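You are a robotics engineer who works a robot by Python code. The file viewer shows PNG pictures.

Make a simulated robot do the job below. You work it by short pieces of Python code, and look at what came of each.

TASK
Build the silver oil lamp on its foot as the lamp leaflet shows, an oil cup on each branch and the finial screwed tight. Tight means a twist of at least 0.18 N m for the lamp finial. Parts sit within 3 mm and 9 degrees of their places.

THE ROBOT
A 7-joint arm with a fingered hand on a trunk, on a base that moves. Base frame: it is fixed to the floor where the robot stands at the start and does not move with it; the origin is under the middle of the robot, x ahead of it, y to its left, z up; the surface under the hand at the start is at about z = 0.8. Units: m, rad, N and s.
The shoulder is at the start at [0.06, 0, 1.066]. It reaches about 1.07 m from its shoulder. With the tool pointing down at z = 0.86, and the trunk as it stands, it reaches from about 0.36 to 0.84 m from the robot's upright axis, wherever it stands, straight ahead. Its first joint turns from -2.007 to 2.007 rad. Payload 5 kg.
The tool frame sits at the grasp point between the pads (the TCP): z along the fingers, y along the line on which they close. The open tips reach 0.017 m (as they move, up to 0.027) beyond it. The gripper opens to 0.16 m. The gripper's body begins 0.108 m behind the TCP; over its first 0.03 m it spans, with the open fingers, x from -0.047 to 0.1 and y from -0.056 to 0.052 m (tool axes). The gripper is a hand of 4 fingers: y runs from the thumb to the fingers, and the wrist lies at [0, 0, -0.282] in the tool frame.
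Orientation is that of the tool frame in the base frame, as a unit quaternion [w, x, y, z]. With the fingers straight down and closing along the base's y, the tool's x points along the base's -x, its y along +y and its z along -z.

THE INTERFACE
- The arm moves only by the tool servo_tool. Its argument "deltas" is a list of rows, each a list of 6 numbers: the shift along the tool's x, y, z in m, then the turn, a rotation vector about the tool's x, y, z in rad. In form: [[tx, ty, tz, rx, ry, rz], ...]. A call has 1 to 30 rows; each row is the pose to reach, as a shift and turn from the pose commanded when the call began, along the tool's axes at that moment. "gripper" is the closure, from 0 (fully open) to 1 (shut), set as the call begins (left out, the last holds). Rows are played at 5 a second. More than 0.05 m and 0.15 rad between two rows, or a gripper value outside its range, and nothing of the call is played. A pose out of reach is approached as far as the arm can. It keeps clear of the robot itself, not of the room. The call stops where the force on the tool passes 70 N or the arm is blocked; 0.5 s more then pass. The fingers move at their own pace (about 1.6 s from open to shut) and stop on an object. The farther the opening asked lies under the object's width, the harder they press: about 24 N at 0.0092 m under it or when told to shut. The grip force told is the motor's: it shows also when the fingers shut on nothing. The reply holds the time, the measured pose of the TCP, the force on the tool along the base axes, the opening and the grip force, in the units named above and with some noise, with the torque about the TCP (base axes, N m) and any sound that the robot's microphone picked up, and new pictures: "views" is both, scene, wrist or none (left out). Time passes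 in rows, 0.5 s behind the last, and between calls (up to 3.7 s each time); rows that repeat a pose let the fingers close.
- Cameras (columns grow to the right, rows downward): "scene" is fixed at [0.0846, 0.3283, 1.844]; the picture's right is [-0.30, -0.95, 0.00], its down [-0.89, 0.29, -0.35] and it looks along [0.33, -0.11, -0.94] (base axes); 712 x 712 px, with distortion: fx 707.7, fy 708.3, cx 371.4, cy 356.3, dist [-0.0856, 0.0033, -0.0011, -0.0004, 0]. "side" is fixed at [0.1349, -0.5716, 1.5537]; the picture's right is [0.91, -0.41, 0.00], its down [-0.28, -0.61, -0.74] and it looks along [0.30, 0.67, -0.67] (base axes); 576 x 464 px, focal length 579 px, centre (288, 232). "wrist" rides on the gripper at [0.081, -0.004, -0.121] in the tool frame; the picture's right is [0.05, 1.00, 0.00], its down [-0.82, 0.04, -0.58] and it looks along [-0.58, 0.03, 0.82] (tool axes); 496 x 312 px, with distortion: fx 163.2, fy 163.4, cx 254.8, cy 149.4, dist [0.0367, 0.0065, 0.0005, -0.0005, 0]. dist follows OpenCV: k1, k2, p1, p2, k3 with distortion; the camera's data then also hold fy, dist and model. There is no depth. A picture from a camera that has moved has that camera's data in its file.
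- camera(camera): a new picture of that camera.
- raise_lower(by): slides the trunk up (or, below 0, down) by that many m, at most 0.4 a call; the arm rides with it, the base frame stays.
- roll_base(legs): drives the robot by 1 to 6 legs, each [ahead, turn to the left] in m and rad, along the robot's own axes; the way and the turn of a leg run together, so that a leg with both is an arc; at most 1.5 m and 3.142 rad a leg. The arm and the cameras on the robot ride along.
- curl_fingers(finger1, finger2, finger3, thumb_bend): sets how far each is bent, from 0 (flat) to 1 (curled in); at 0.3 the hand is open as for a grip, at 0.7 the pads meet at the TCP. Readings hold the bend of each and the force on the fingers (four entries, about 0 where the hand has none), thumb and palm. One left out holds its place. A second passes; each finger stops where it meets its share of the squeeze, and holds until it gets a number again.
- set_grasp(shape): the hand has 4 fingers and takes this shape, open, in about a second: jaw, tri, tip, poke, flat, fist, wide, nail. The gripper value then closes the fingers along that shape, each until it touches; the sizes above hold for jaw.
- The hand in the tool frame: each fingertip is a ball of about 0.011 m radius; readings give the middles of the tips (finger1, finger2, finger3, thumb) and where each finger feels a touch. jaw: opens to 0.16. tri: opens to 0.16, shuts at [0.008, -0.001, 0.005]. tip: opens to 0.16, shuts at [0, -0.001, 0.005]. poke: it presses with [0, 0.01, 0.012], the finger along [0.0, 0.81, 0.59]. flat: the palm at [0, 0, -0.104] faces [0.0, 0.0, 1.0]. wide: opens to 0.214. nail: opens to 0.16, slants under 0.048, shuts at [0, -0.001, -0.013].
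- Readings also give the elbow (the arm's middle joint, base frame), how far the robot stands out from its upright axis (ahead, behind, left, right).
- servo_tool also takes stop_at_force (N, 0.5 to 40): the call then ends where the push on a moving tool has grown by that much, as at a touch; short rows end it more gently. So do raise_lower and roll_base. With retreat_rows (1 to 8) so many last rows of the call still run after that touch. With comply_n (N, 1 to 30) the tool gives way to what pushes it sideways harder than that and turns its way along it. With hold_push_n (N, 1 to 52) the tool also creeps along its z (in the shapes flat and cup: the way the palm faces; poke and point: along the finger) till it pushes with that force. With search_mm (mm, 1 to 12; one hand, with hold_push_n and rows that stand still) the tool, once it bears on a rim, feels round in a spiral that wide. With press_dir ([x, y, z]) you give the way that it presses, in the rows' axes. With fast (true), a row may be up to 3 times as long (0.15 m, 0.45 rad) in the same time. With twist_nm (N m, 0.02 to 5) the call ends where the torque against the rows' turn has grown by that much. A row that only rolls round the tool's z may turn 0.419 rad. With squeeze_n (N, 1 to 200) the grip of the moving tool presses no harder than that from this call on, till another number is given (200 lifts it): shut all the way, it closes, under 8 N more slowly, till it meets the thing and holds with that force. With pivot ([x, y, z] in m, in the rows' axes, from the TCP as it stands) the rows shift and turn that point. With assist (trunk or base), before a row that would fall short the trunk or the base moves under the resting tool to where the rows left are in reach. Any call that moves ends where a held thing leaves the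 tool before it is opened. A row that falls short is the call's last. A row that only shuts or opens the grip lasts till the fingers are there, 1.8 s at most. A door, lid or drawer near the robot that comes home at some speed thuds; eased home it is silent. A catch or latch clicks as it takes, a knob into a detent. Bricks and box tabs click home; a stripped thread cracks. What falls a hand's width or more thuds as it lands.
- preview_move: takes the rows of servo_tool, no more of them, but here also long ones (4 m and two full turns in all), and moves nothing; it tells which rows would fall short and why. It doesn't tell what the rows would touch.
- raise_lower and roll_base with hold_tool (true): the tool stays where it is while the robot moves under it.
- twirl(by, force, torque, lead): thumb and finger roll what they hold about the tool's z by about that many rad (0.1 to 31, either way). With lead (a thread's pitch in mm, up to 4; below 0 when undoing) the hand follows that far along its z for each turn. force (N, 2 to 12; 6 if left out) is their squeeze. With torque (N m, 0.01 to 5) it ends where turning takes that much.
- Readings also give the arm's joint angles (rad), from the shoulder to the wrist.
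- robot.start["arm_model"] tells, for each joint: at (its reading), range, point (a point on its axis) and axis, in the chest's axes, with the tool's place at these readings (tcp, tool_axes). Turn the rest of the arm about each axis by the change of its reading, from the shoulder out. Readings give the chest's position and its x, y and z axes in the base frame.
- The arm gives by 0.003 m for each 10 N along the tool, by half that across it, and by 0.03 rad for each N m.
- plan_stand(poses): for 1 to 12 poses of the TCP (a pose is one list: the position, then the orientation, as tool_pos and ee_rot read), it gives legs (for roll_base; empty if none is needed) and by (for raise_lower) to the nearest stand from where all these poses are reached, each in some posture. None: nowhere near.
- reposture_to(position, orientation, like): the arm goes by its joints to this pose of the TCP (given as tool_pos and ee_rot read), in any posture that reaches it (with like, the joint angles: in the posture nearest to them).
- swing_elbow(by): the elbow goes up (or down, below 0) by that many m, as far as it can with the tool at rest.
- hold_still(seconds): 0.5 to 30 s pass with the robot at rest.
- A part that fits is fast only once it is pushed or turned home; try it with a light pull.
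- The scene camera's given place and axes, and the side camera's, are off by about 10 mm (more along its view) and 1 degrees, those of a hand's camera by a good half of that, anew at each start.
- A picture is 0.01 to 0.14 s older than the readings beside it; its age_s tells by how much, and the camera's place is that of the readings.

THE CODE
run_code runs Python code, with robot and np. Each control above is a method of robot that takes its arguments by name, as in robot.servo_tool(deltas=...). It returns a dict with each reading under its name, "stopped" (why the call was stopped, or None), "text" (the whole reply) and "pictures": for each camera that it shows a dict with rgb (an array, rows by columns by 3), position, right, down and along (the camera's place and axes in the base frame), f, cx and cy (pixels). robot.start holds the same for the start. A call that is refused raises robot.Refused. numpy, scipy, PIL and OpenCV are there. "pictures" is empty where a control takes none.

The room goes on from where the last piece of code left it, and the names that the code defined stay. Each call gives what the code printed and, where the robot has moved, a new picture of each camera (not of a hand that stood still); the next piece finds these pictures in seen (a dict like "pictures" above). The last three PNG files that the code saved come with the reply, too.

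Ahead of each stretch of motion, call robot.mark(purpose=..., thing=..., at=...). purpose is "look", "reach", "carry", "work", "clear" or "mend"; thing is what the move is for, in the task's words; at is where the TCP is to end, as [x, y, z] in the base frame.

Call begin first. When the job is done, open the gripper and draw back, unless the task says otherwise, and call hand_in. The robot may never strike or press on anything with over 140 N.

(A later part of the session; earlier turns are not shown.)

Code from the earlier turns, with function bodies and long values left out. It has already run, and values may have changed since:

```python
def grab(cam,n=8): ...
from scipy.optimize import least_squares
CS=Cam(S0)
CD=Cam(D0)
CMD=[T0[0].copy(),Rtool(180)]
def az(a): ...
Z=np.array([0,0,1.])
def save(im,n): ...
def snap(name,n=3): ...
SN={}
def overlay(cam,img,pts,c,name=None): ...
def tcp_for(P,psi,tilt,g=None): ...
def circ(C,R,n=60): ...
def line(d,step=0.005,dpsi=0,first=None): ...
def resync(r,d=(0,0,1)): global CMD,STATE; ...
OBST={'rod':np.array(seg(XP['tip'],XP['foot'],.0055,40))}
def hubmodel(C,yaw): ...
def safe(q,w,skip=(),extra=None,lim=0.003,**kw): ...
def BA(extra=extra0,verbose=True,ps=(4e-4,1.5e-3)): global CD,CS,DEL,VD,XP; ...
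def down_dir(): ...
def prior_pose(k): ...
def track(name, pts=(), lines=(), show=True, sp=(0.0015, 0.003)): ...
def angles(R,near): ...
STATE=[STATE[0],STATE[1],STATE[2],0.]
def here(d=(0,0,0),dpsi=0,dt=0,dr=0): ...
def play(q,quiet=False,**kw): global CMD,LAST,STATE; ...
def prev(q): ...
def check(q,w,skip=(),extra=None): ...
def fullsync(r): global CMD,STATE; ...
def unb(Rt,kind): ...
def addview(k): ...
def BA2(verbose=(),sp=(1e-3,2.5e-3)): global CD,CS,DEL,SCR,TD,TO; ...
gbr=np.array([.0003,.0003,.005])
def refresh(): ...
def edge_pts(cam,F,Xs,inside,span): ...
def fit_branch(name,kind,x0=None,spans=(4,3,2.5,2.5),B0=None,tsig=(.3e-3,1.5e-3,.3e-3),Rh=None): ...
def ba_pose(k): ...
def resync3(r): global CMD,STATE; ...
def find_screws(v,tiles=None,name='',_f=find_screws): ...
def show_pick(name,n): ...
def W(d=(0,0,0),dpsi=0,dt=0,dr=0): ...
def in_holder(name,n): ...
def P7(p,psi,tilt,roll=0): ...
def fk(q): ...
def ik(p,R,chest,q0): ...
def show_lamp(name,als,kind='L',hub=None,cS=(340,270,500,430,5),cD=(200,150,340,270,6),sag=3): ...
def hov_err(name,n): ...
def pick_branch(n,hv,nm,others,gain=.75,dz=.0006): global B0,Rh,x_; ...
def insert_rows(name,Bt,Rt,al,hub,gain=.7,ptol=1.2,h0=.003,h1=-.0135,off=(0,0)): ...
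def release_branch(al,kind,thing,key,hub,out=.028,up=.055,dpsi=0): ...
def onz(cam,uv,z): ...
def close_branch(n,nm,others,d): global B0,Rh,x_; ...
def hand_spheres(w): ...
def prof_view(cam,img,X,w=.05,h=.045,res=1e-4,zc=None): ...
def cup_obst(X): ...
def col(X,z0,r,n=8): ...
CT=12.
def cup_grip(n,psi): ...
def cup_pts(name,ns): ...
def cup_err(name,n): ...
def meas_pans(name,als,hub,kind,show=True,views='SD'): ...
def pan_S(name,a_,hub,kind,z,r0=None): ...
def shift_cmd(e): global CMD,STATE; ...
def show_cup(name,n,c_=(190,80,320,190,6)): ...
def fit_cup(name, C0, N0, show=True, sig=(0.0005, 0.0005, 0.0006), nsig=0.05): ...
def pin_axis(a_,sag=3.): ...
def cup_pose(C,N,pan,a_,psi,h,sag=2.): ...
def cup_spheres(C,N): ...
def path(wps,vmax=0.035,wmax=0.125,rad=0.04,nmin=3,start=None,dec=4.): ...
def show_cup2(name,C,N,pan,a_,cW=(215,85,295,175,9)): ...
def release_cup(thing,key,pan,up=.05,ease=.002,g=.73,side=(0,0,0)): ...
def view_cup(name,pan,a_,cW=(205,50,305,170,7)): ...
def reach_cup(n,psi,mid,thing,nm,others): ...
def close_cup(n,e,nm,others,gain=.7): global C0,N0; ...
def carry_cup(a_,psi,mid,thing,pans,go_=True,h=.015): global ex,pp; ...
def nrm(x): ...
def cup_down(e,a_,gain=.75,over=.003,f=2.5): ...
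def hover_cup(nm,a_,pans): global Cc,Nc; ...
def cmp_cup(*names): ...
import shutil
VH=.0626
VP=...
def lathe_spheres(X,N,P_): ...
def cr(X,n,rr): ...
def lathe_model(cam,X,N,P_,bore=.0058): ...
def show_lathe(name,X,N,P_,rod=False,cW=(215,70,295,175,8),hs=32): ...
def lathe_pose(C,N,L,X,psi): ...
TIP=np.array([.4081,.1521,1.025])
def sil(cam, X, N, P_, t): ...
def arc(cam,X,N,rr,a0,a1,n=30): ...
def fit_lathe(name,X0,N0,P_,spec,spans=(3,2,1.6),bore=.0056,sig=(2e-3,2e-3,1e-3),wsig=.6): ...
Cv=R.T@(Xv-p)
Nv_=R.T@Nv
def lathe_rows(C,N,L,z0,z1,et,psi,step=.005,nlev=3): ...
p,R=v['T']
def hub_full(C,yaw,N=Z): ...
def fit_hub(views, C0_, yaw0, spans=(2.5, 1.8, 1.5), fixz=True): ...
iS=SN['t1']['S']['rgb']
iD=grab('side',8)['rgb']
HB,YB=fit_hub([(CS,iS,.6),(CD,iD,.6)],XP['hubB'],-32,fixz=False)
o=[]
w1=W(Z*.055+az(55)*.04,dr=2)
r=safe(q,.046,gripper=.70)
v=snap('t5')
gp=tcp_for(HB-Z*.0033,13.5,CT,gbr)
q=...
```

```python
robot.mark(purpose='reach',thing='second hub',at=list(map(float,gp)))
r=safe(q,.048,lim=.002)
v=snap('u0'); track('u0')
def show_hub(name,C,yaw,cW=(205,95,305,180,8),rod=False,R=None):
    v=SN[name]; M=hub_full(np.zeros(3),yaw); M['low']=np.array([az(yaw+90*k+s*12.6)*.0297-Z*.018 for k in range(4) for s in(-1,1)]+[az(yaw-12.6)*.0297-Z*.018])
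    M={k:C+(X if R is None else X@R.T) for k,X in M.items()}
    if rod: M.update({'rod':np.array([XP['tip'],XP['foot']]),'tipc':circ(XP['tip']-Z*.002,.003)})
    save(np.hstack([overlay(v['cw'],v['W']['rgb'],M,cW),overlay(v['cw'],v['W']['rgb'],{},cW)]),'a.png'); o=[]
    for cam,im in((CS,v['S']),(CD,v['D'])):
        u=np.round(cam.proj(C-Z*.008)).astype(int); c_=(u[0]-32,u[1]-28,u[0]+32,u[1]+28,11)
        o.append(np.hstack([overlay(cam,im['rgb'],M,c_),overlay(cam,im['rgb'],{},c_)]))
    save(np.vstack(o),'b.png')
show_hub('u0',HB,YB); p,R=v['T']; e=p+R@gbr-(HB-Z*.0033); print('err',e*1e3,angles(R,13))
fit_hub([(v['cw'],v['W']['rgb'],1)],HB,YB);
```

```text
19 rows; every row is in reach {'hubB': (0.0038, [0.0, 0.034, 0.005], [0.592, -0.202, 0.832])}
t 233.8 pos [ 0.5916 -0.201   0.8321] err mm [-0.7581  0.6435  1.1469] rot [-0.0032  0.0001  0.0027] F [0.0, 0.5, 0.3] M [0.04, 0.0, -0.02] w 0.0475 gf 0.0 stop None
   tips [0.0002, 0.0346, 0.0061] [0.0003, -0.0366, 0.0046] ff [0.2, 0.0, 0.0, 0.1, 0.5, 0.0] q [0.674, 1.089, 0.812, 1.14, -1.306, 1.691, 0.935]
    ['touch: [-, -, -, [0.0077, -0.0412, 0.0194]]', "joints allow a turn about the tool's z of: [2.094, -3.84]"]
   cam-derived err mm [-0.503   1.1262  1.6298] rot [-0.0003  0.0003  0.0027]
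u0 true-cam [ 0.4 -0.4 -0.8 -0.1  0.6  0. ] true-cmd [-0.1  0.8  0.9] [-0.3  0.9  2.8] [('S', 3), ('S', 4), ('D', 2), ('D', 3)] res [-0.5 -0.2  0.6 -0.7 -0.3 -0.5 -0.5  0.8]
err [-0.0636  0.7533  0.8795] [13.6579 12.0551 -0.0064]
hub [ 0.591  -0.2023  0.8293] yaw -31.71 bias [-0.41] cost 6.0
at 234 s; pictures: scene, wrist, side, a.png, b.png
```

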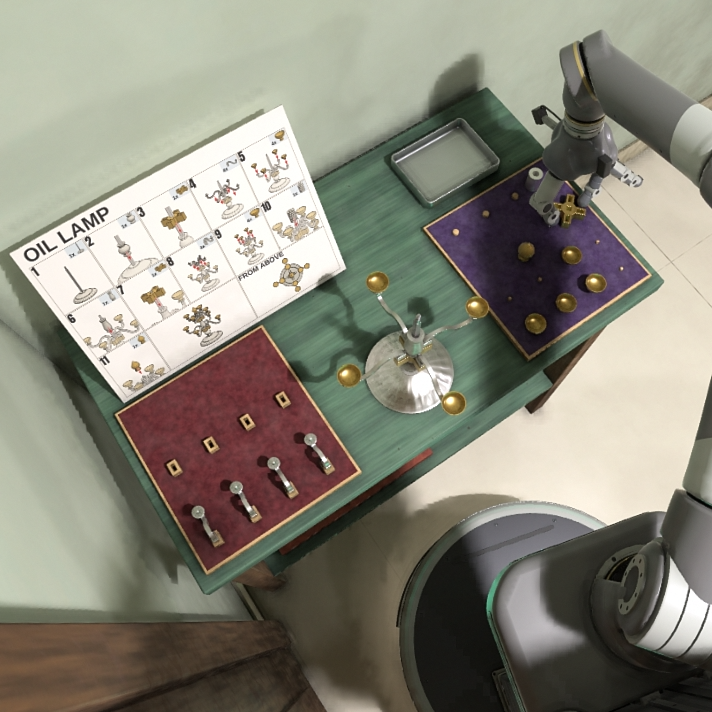

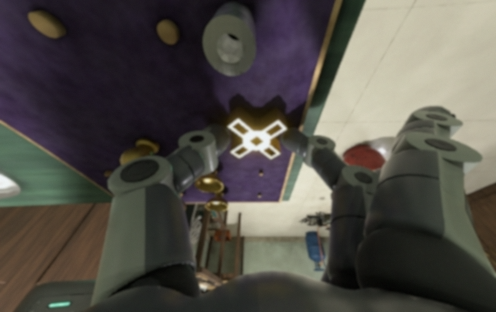

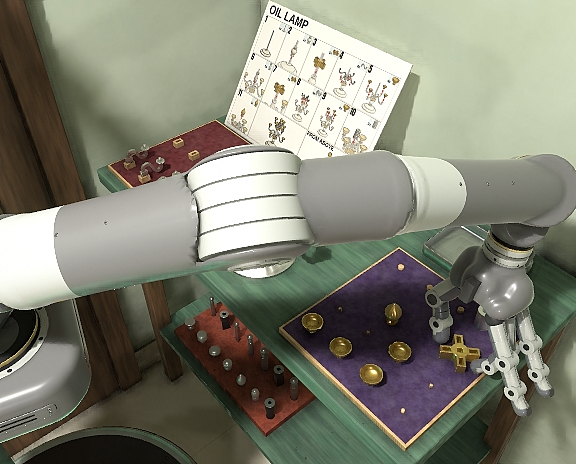

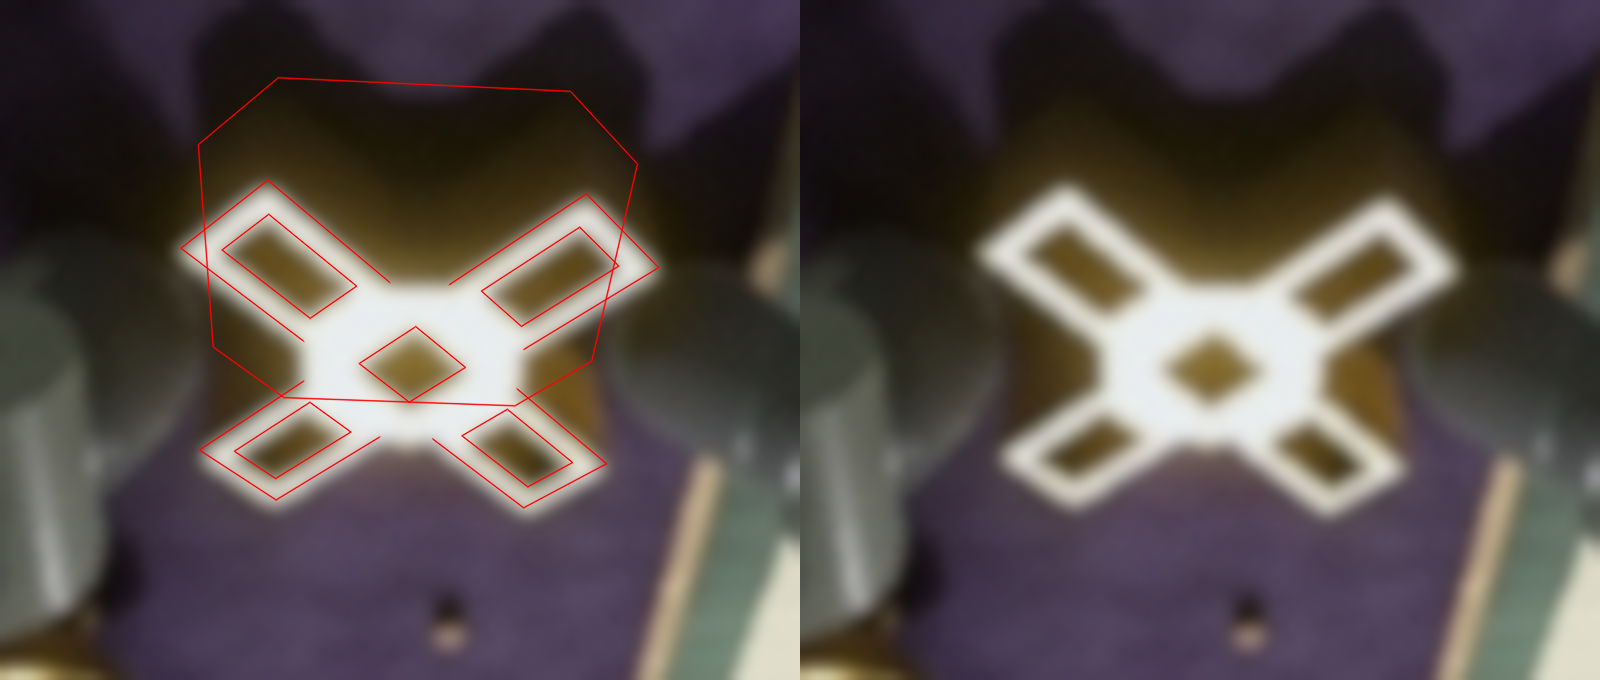

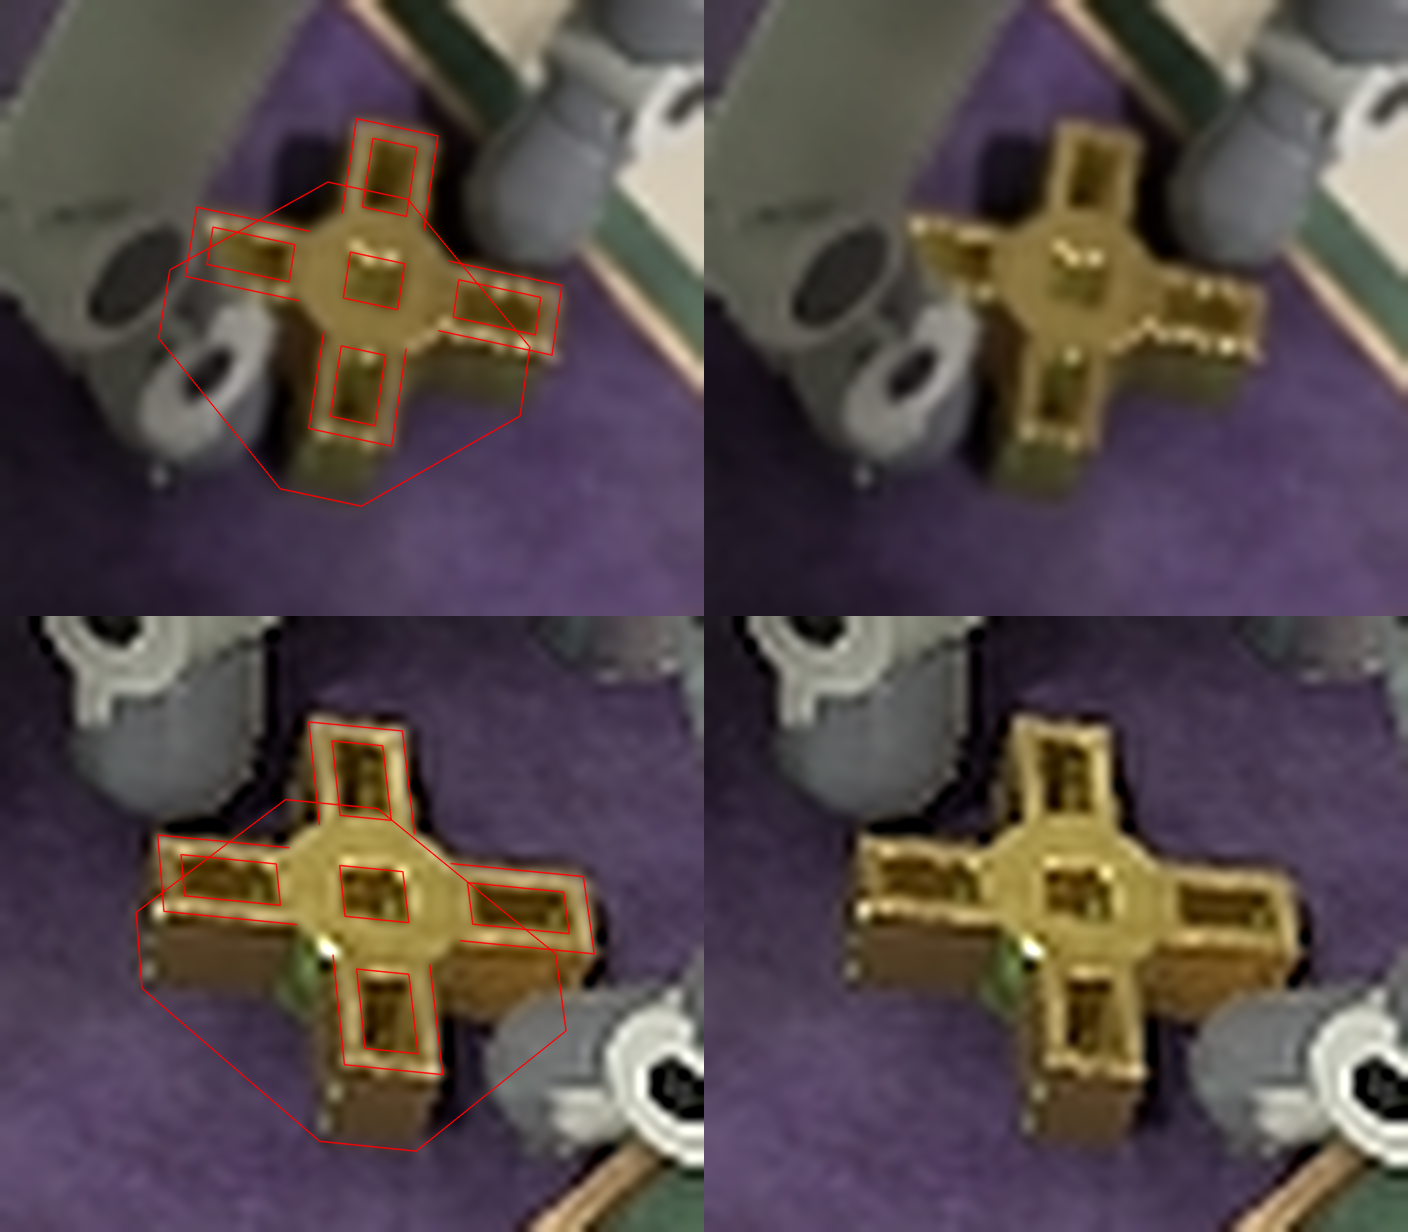

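```python
import inspect
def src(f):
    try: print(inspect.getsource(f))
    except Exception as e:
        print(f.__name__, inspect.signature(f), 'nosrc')
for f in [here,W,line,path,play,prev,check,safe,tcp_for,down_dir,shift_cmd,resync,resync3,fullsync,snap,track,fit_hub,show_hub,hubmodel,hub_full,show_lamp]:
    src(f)
print(CMD, STATE.keys() if isinstance(STATE,dict) else STATE)
print(OBST.keys())
```

```text
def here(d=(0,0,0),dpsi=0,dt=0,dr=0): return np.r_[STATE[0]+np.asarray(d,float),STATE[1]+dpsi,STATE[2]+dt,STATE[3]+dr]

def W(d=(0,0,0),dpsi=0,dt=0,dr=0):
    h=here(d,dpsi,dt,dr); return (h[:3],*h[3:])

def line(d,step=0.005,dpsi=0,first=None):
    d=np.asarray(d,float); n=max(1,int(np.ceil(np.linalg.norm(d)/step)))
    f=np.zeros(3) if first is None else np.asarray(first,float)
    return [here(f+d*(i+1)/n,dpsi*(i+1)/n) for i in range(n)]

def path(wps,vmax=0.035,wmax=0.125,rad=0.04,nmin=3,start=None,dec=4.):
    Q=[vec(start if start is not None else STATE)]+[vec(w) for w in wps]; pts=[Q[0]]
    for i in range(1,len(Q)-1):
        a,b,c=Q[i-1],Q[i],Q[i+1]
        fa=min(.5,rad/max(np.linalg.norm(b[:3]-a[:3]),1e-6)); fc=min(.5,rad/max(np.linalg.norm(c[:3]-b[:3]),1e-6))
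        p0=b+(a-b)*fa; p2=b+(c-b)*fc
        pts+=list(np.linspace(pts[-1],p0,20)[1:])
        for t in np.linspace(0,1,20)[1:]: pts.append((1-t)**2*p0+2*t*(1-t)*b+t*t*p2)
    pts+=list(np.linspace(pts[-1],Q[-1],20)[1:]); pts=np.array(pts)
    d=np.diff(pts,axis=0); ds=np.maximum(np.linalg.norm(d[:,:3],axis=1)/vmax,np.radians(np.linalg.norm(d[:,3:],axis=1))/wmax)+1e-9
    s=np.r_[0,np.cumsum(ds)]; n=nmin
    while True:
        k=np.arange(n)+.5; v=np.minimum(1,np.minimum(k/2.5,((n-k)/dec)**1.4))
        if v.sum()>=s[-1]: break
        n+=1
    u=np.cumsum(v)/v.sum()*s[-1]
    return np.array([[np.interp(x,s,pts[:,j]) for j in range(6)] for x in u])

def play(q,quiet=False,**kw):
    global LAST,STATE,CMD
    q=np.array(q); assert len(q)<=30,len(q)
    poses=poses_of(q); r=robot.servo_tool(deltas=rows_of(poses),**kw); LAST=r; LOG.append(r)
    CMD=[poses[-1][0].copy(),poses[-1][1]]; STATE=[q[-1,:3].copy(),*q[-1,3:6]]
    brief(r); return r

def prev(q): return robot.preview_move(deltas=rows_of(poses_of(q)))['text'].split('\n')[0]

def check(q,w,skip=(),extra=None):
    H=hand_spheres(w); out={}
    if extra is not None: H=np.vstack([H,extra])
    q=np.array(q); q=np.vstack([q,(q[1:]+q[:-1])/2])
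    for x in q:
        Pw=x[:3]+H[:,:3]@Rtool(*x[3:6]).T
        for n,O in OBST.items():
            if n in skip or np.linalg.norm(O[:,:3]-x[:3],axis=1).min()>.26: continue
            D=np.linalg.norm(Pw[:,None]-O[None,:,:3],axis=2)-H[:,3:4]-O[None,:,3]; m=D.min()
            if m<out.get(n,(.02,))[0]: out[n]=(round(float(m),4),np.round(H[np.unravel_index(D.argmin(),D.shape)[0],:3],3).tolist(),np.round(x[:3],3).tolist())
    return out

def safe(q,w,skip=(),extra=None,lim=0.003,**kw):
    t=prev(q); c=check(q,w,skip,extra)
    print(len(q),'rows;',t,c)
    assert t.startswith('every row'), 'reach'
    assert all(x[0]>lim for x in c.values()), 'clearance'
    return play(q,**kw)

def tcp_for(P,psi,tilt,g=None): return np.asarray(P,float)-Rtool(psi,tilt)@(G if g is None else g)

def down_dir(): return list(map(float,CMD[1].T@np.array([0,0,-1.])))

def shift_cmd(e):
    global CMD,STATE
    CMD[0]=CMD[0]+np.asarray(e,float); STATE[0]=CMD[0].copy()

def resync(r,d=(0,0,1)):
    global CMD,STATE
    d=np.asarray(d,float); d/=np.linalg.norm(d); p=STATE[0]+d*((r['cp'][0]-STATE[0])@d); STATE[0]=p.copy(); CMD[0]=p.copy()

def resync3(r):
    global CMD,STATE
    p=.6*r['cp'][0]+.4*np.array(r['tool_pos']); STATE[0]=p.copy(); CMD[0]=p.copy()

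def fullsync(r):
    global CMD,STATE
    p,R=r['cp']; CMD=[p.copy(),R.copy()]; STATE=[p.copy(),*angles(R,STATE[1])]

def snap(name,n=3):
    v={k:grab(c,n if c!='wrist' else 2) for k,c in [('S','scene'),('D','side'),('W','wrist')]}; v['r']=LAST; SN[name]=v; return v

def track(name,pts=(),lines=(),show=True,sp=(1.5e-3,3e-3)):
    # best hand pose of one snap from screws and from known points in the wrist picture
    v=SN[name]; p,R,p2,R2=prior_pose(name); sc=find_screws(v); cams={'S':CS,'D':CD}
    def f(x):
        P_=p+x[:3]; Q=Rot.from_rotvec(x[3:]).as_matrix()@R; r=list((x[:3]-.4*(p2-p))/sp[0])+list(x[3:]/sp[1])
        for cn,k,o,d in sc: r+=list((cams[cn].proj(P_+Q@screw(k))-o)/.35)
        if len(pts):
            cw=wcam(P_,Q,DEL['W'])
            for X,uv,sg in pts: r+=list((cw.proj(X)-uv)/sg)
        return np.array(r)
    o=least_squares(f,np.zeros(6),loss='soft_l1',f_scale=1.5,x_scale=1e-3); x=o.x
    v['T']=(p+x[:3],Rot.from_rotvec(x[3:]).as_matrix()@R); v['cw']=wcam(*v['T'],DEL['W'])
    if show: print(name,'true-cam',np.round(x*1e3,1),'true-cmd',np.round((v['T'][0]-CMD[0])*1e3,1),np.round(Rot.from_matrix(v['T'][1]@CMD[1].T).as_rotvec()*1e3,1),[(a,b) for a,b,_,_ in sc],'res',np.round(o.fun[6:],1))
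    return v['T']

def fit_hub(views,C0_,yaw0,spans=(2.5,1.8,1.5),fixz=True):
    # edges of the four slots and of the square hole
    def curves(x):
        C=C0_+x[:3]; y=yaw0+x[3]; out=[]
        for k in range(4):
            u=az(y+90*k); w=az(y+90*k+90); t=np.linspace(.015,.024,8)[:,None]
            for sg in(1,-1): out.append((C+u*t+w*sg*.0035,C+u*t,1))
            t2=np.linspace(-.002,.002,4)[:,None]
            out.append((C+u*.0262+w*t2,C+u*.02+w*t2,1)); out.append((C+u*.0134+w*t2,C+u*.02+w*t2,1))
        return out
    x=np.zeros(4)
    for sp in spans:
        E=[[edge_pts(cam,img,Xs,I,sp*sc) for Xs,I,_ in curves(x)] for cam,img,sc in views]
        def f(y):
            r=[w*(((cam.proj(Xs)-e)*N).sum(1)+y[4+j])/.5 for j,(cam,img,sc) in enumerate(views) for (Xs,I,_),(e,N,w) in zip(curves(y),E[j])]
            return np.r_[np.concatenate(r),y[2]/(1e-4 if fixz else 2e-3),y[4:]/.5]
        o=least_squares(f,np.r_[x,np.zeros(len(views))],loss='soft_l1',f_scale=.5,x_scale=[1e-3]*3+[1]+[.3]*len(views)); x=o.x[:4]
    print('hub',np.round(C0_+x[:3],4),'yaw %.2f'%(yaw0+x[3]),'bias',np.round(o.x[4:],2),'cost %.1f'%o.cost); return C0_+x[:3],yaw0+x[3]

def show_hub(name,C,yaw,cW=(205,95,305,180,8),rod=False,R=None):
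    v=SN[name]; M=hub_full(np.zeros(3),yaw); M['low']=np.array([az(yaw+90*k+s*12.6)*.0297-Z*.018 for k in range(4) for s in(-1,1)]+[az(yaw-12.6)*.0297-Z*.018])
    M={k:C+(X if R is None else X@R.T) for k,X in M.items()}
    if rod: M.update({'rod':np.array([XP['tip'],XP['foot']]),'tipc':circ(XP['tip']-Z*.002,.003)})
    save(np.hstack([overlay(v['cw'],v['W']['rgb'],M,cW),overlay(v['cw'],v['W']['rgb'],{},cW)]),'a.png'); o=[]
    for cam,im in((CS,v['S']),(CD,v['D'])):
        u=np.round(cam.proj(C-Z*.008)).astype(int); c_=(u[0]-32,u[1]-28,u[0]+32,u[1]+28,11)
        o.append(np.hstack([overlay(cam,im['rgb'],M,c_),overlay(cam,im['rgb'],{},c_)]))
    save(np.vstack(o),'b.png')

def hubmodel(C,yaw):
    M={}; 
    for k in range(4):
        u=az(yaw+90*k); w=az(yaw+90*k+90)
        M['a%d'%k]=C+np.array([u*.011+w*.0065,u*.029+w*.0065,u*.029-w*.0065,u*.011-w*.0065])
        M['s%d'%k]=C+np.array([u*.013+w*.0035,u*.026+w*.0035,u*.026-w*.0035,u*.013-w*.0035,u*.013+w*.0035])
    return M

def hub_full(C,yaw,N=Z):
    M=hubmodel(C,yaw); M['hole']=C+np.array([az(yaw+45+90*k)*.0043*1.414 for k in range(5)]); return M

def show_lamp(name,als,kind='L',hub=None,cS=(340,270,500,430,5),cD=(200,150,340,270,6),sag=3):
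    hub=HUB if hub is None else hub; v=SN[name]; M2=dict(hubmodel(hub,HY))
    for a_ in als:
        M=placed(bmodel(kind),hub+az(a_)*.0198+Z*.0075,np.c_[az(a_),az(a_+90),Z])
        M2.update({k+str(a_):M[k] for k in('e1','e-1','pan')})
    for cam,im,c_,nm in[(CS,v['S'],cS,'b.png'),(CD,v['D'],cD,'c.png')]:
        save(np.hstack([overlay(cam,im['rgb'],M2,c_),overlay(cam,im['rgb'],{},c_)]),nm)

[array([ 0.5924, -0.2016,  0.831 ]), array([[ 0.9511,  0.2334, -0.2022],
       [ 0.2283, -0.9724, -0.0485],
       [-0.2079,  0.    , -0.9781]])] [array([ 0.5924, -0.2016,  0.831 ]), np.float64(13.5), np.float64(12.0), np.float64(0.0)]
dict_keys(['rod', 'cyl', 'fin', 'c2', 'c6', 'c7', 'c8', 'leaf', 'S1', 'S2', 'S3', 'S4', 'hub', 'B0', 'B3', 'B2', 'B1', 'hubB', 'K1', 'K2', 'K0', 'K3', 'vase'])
at 234 s; pictures: none, as the robot has not moved
```

```python
r=play([here((-.0001,-.0005,.0002))]*7,gripper=1,squeeze_n=18)
snap('u1'); track('u1')
v=SN['u1']
Hf,Yf=fit_hub([(v['cw'],v['W']['rgb'],1.3)],HB,YB)
show_hub('u1',Hf,Yf)
p,R=v['T']; print('in hand',R.T@(Hf-p), Yf-STATE[1])
```

```text
t 236.5 pos [ 0.5919 -0.2009  0.8317] err mm [-0.3581  1.2435  0.5469] rot [-0.0012  0.0004  0.0025] F [-1.0, -0.3, 1.0] M [0.05, -0.01, -0.03] w 0.023 gf 18.2 stop None
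   tips [0.0004, 0.0211, 0.0065] [0.0002, -0.0238, 0.0037] ff [0.0, 15.3, 0.0, 0.0, 15.8, 0.0] q [0.675, 1.089, 0.812, 1.141, -1.304, 1.689, 0.935]
    ['mean force: [-0.2, 0.29, -0.11]', 'touch: [-, [-0.0005, 0.0139, 0.0061], -, [0.0001, -0.0171, 0.0052]]', "joints allow a turn about the tool's z of: [2.094, -3.84]"]
   cam-derived err mm [-1.2278  1.0124 -0.5267] rot [0.0021 0.0014 0.0023]
u1 true-cam [ 0.8  0.   0.7 -0.1  0.3  0.2] true-cmd [-0.4  1.   0.2] [2.  1.8 2.5] [('S', 4), ('D', 2), ('D', 3)] res [-0.  -0.5 -0.1  0.1 -0.3  0.2]
hub [ 0.5906 -0.2021  0.8293] yaw -31.44 bias [-0.43] cost 19.8
in hand [-0.001   0.0007  0.0023] -44.94021811300282
at 237 s; pictures: scene, wrist, side, a.png, b.png
```

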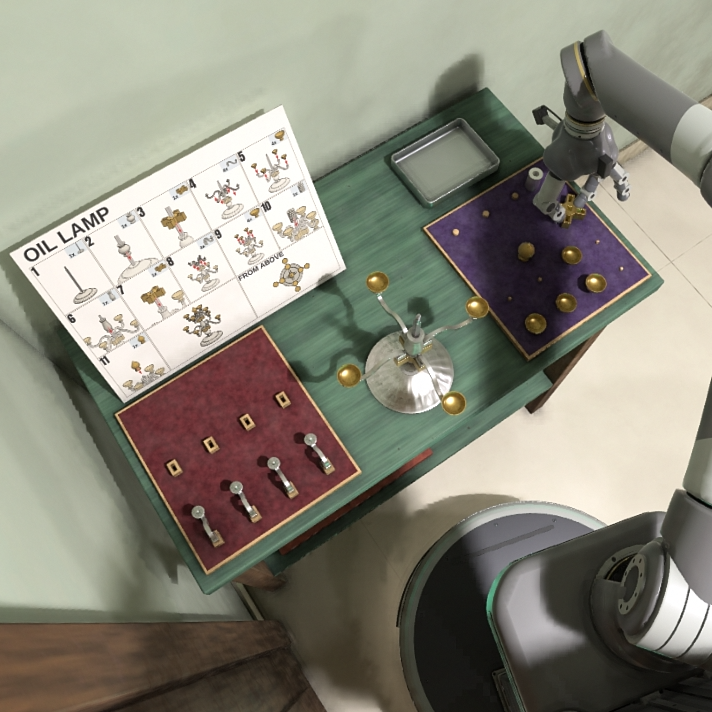

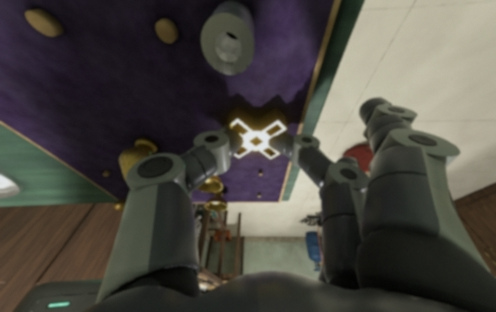

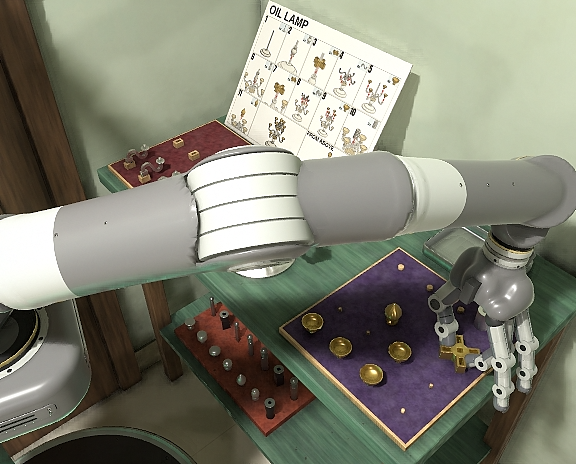

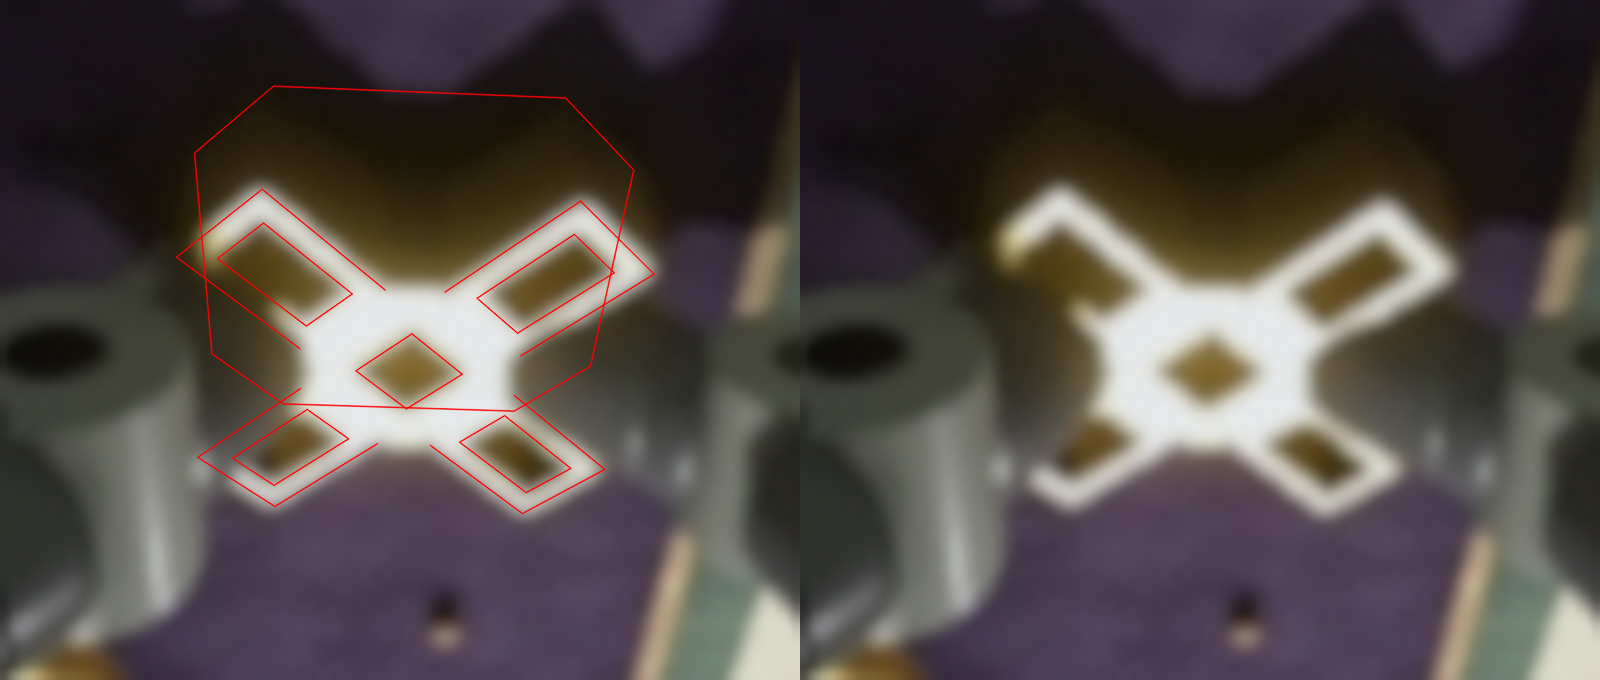

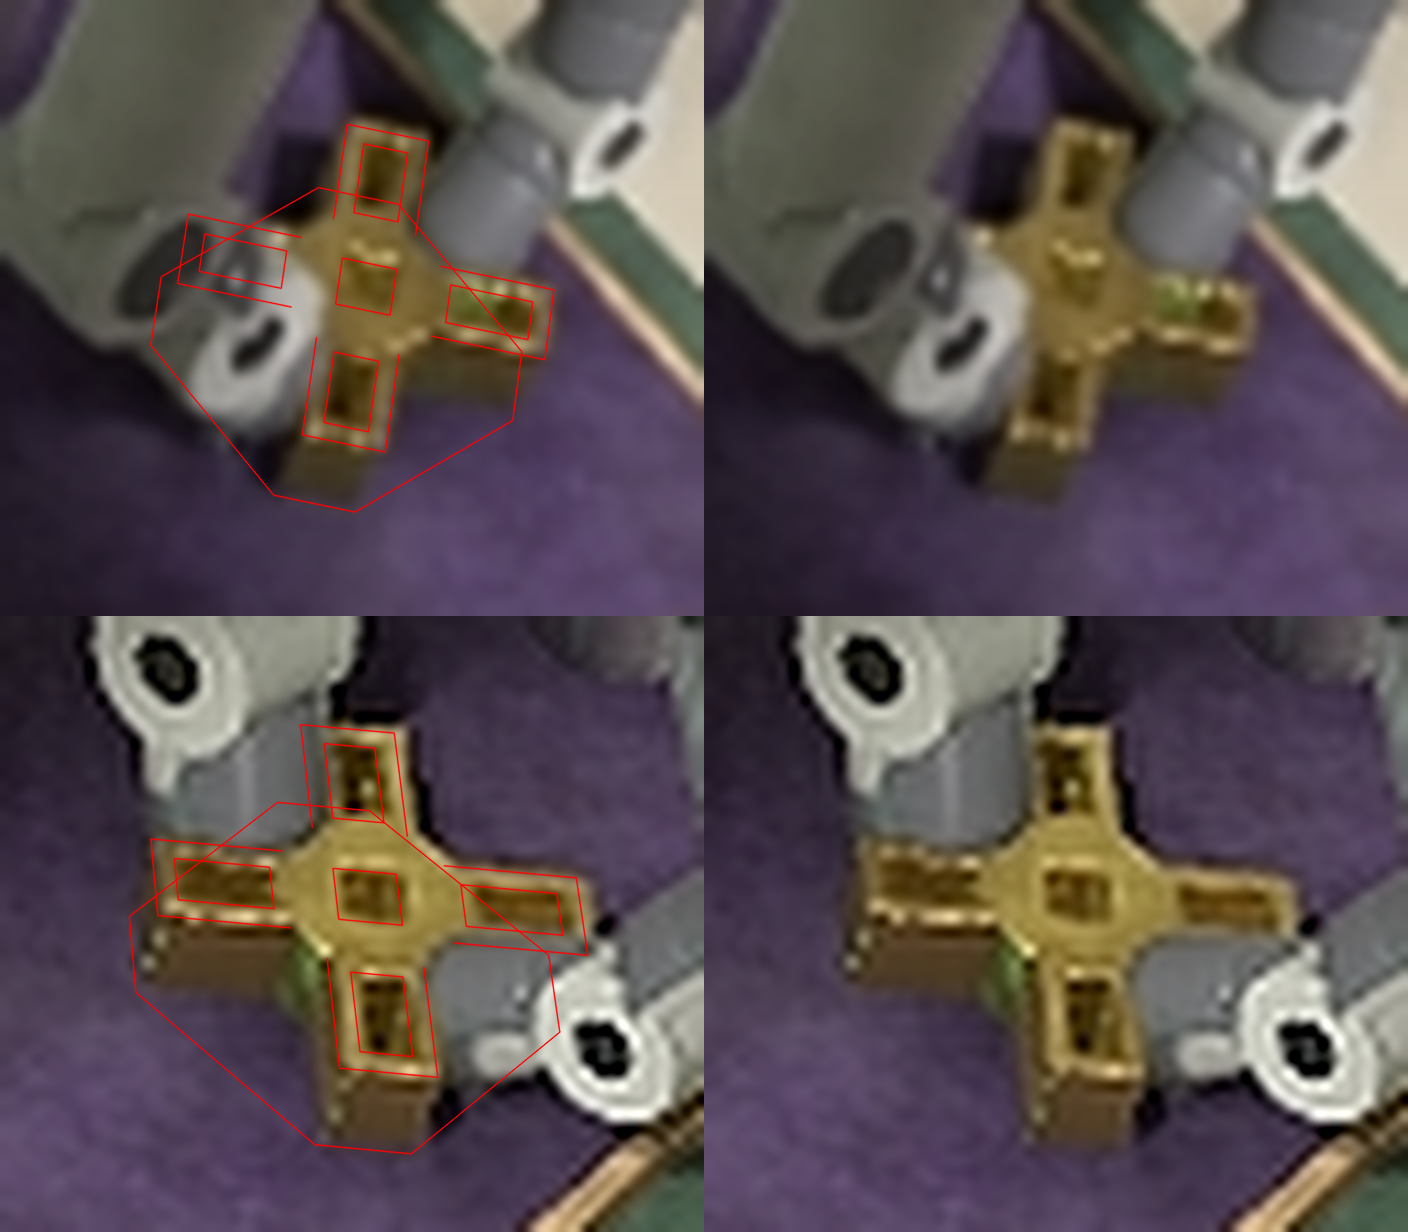

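```python
p,R=SN['u1']['T']; Ch=R.T@((Hf+HB)/2-p); Nh=R.T@Z; Ah=R.T@az(-31.6); print(Ch,Nh,Ah)
def hub_pose(X,yaw,psi0=55):
    # tool pose that puts the hub top centre at X, level, with an arm at yaw
    u=az(yaw); Rw=np.c_[u,np.cross(Z,u),Z]; Rt=np.c_[Ah,np.cross(Nh,Ah),Nh]; R=Rw@Rt.T
    return (np.asarray(X)-R@Ch,*angles(R,psi0))
def hub_spheres():
    B=np.cross(Nh,Ah); o=[]
    for u in(Ah,B,-Ah,-B):
        for r_ in(.008,.016,.024):
            for d in(.005,.013): o.append(np.r_[Ch+u*r_-Nh*d,.0065])
    return np.array(o)
OBST.pop('hubB',None)
hp=hub_pose(np.r_[TIP[:2],1.025+.018+.009],9.8); print(hp)
p0=STATE[0].copy(); st=(p0+Z*.02,*STATE[1:])
q=np.vstack([[here(Z*.004),here(Z*.011),here(Z*.02)],path([(p0+np.array([-.02,.03,.13]),20,12,0),(hp[0]+np.array([.02,-.05,.04]),50,12,0),(hp[0]+Z*.025,*hp[1:]),hp],vmax=.04,wmax=.135,rad=.06,start=st)])
print(len(q),prev(q),check(q,.026,extra=hub_spheres()))
```

```text
[-0.0005  0.0008  0.0022] [-0.2091 -0.0024 -0.9779] [ 0.6882  0.7101 -0.1489]
(array([0.408 , 0.1533, 1.054 ]), np.float64(55.04500144031102), np.float64(12.070882219370796), np.float64(0.13526904073227988))
20 every row is in reach {'rod': (0.0051, [0.008, 0.007, 0.014], [0.408, 0.153, 1.054])}
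at 237 s; pictures: scene, wrist, side
```

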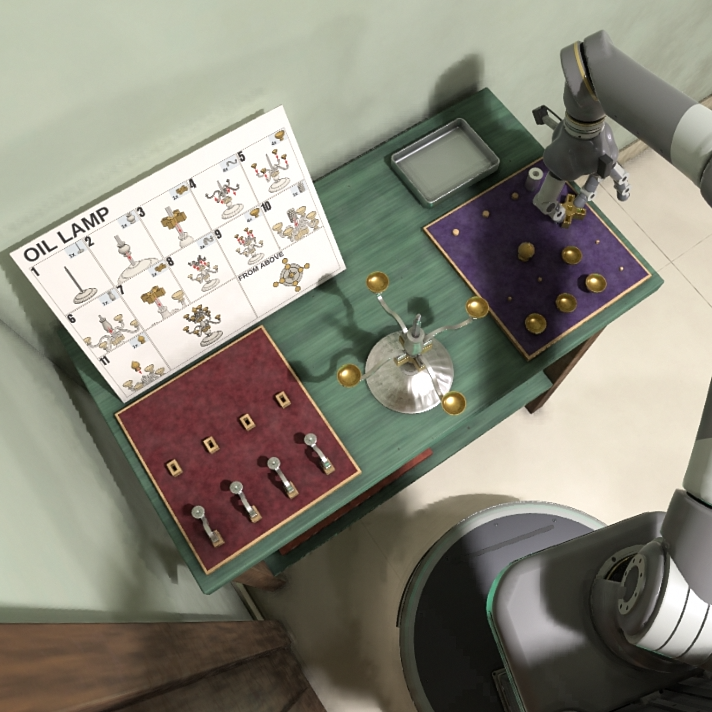

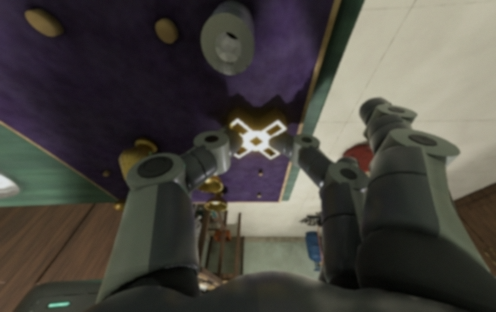

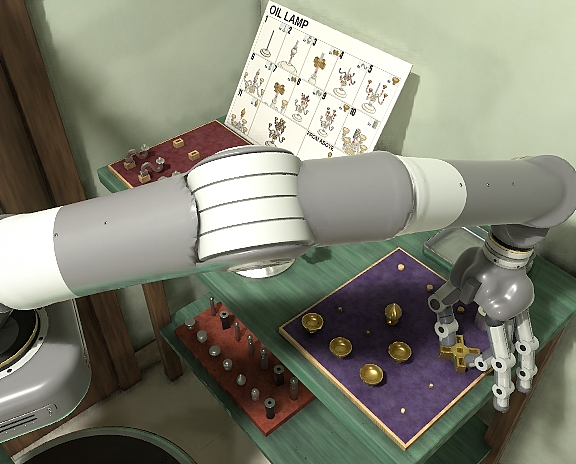

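```python
robot.mark(purpose='carry',thing='second hub',at=list(map(float,hub_pose(np.r_[TIP[:2],.9786],9.8)[0])))
r=safe(q,.026,extra=hub_spheres())
snap('u2'); track('u2')
v=SN['u2']; p,R=v['T']; Hp=p+R@Ch; Yp=np.degrees(np.arctan2(*(R@Ah)[1::-1])); print('pred',Hp,Yp,R@Nh)
Hf2,Yf2=fit_hub([(v['cw'],v['W']['rgb'],1.3)],Hp,Yp)
show_hub('u2',Hp,Yp,rod=True)
```

```text
20 rows; every row is in reach {'rod': (0.0051, [0.008, 0.007, 0.014], [0.408, 0.153, 1.054])}
t 240.8 pos [0.4063 0.1537 1.0544] err mm [-1.6653  0.3592  0.3693] rot [ 0.0015  0.0035 -0.0017] F [-0.9, 0.7, -1.1] M [0.02, 0.03, -0.01] w 0.0231 gf 17.8 stop None
   tips [0.0004, 0.0211, 0.0065] [0.0005, -0.0227, 0.0042] ff [0.0, 15.5, 0.0, 0.1, 15.7, 0.1] q [0.548, 0.504, 1.267, 1.714, -1.096, 1.827, 0.86]
    ['touch: [-, [0.0002, 0.0144, 0.0059], -, [-0.0001, -0.0158, 0.0037]]', "joints allow a turn about the tool's z of: [2.269, -3.84]"]
   cam-derived err mm [-2.0862 -1.0316 -1.5309] rot [ 0.004   0.0068 -0.0031]
u2 true-cam [-0.1  0.9  1.  -0.2 -0.5 -0.3] true-cmd [-2.1 -0.2 -0.5] [ 3.8  6.3 -3.4] [('S', 4), ('S', 5), ('D', 3), ('D', 4)] res [-0.3 -0.2  0.4  0.5  0.3  0.5  0.  -0.7]
pred [0.4059 0.1519 1.0515] 9.60427130235282 [ 0.0063 -0.0038  1.    ]
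hub [0.4056 0.1512 1.0515] yaw 10.18 bias [-0.17] cost 46.3
at 241 s; pictures: scene, wrist, side, a.png, b.png
```

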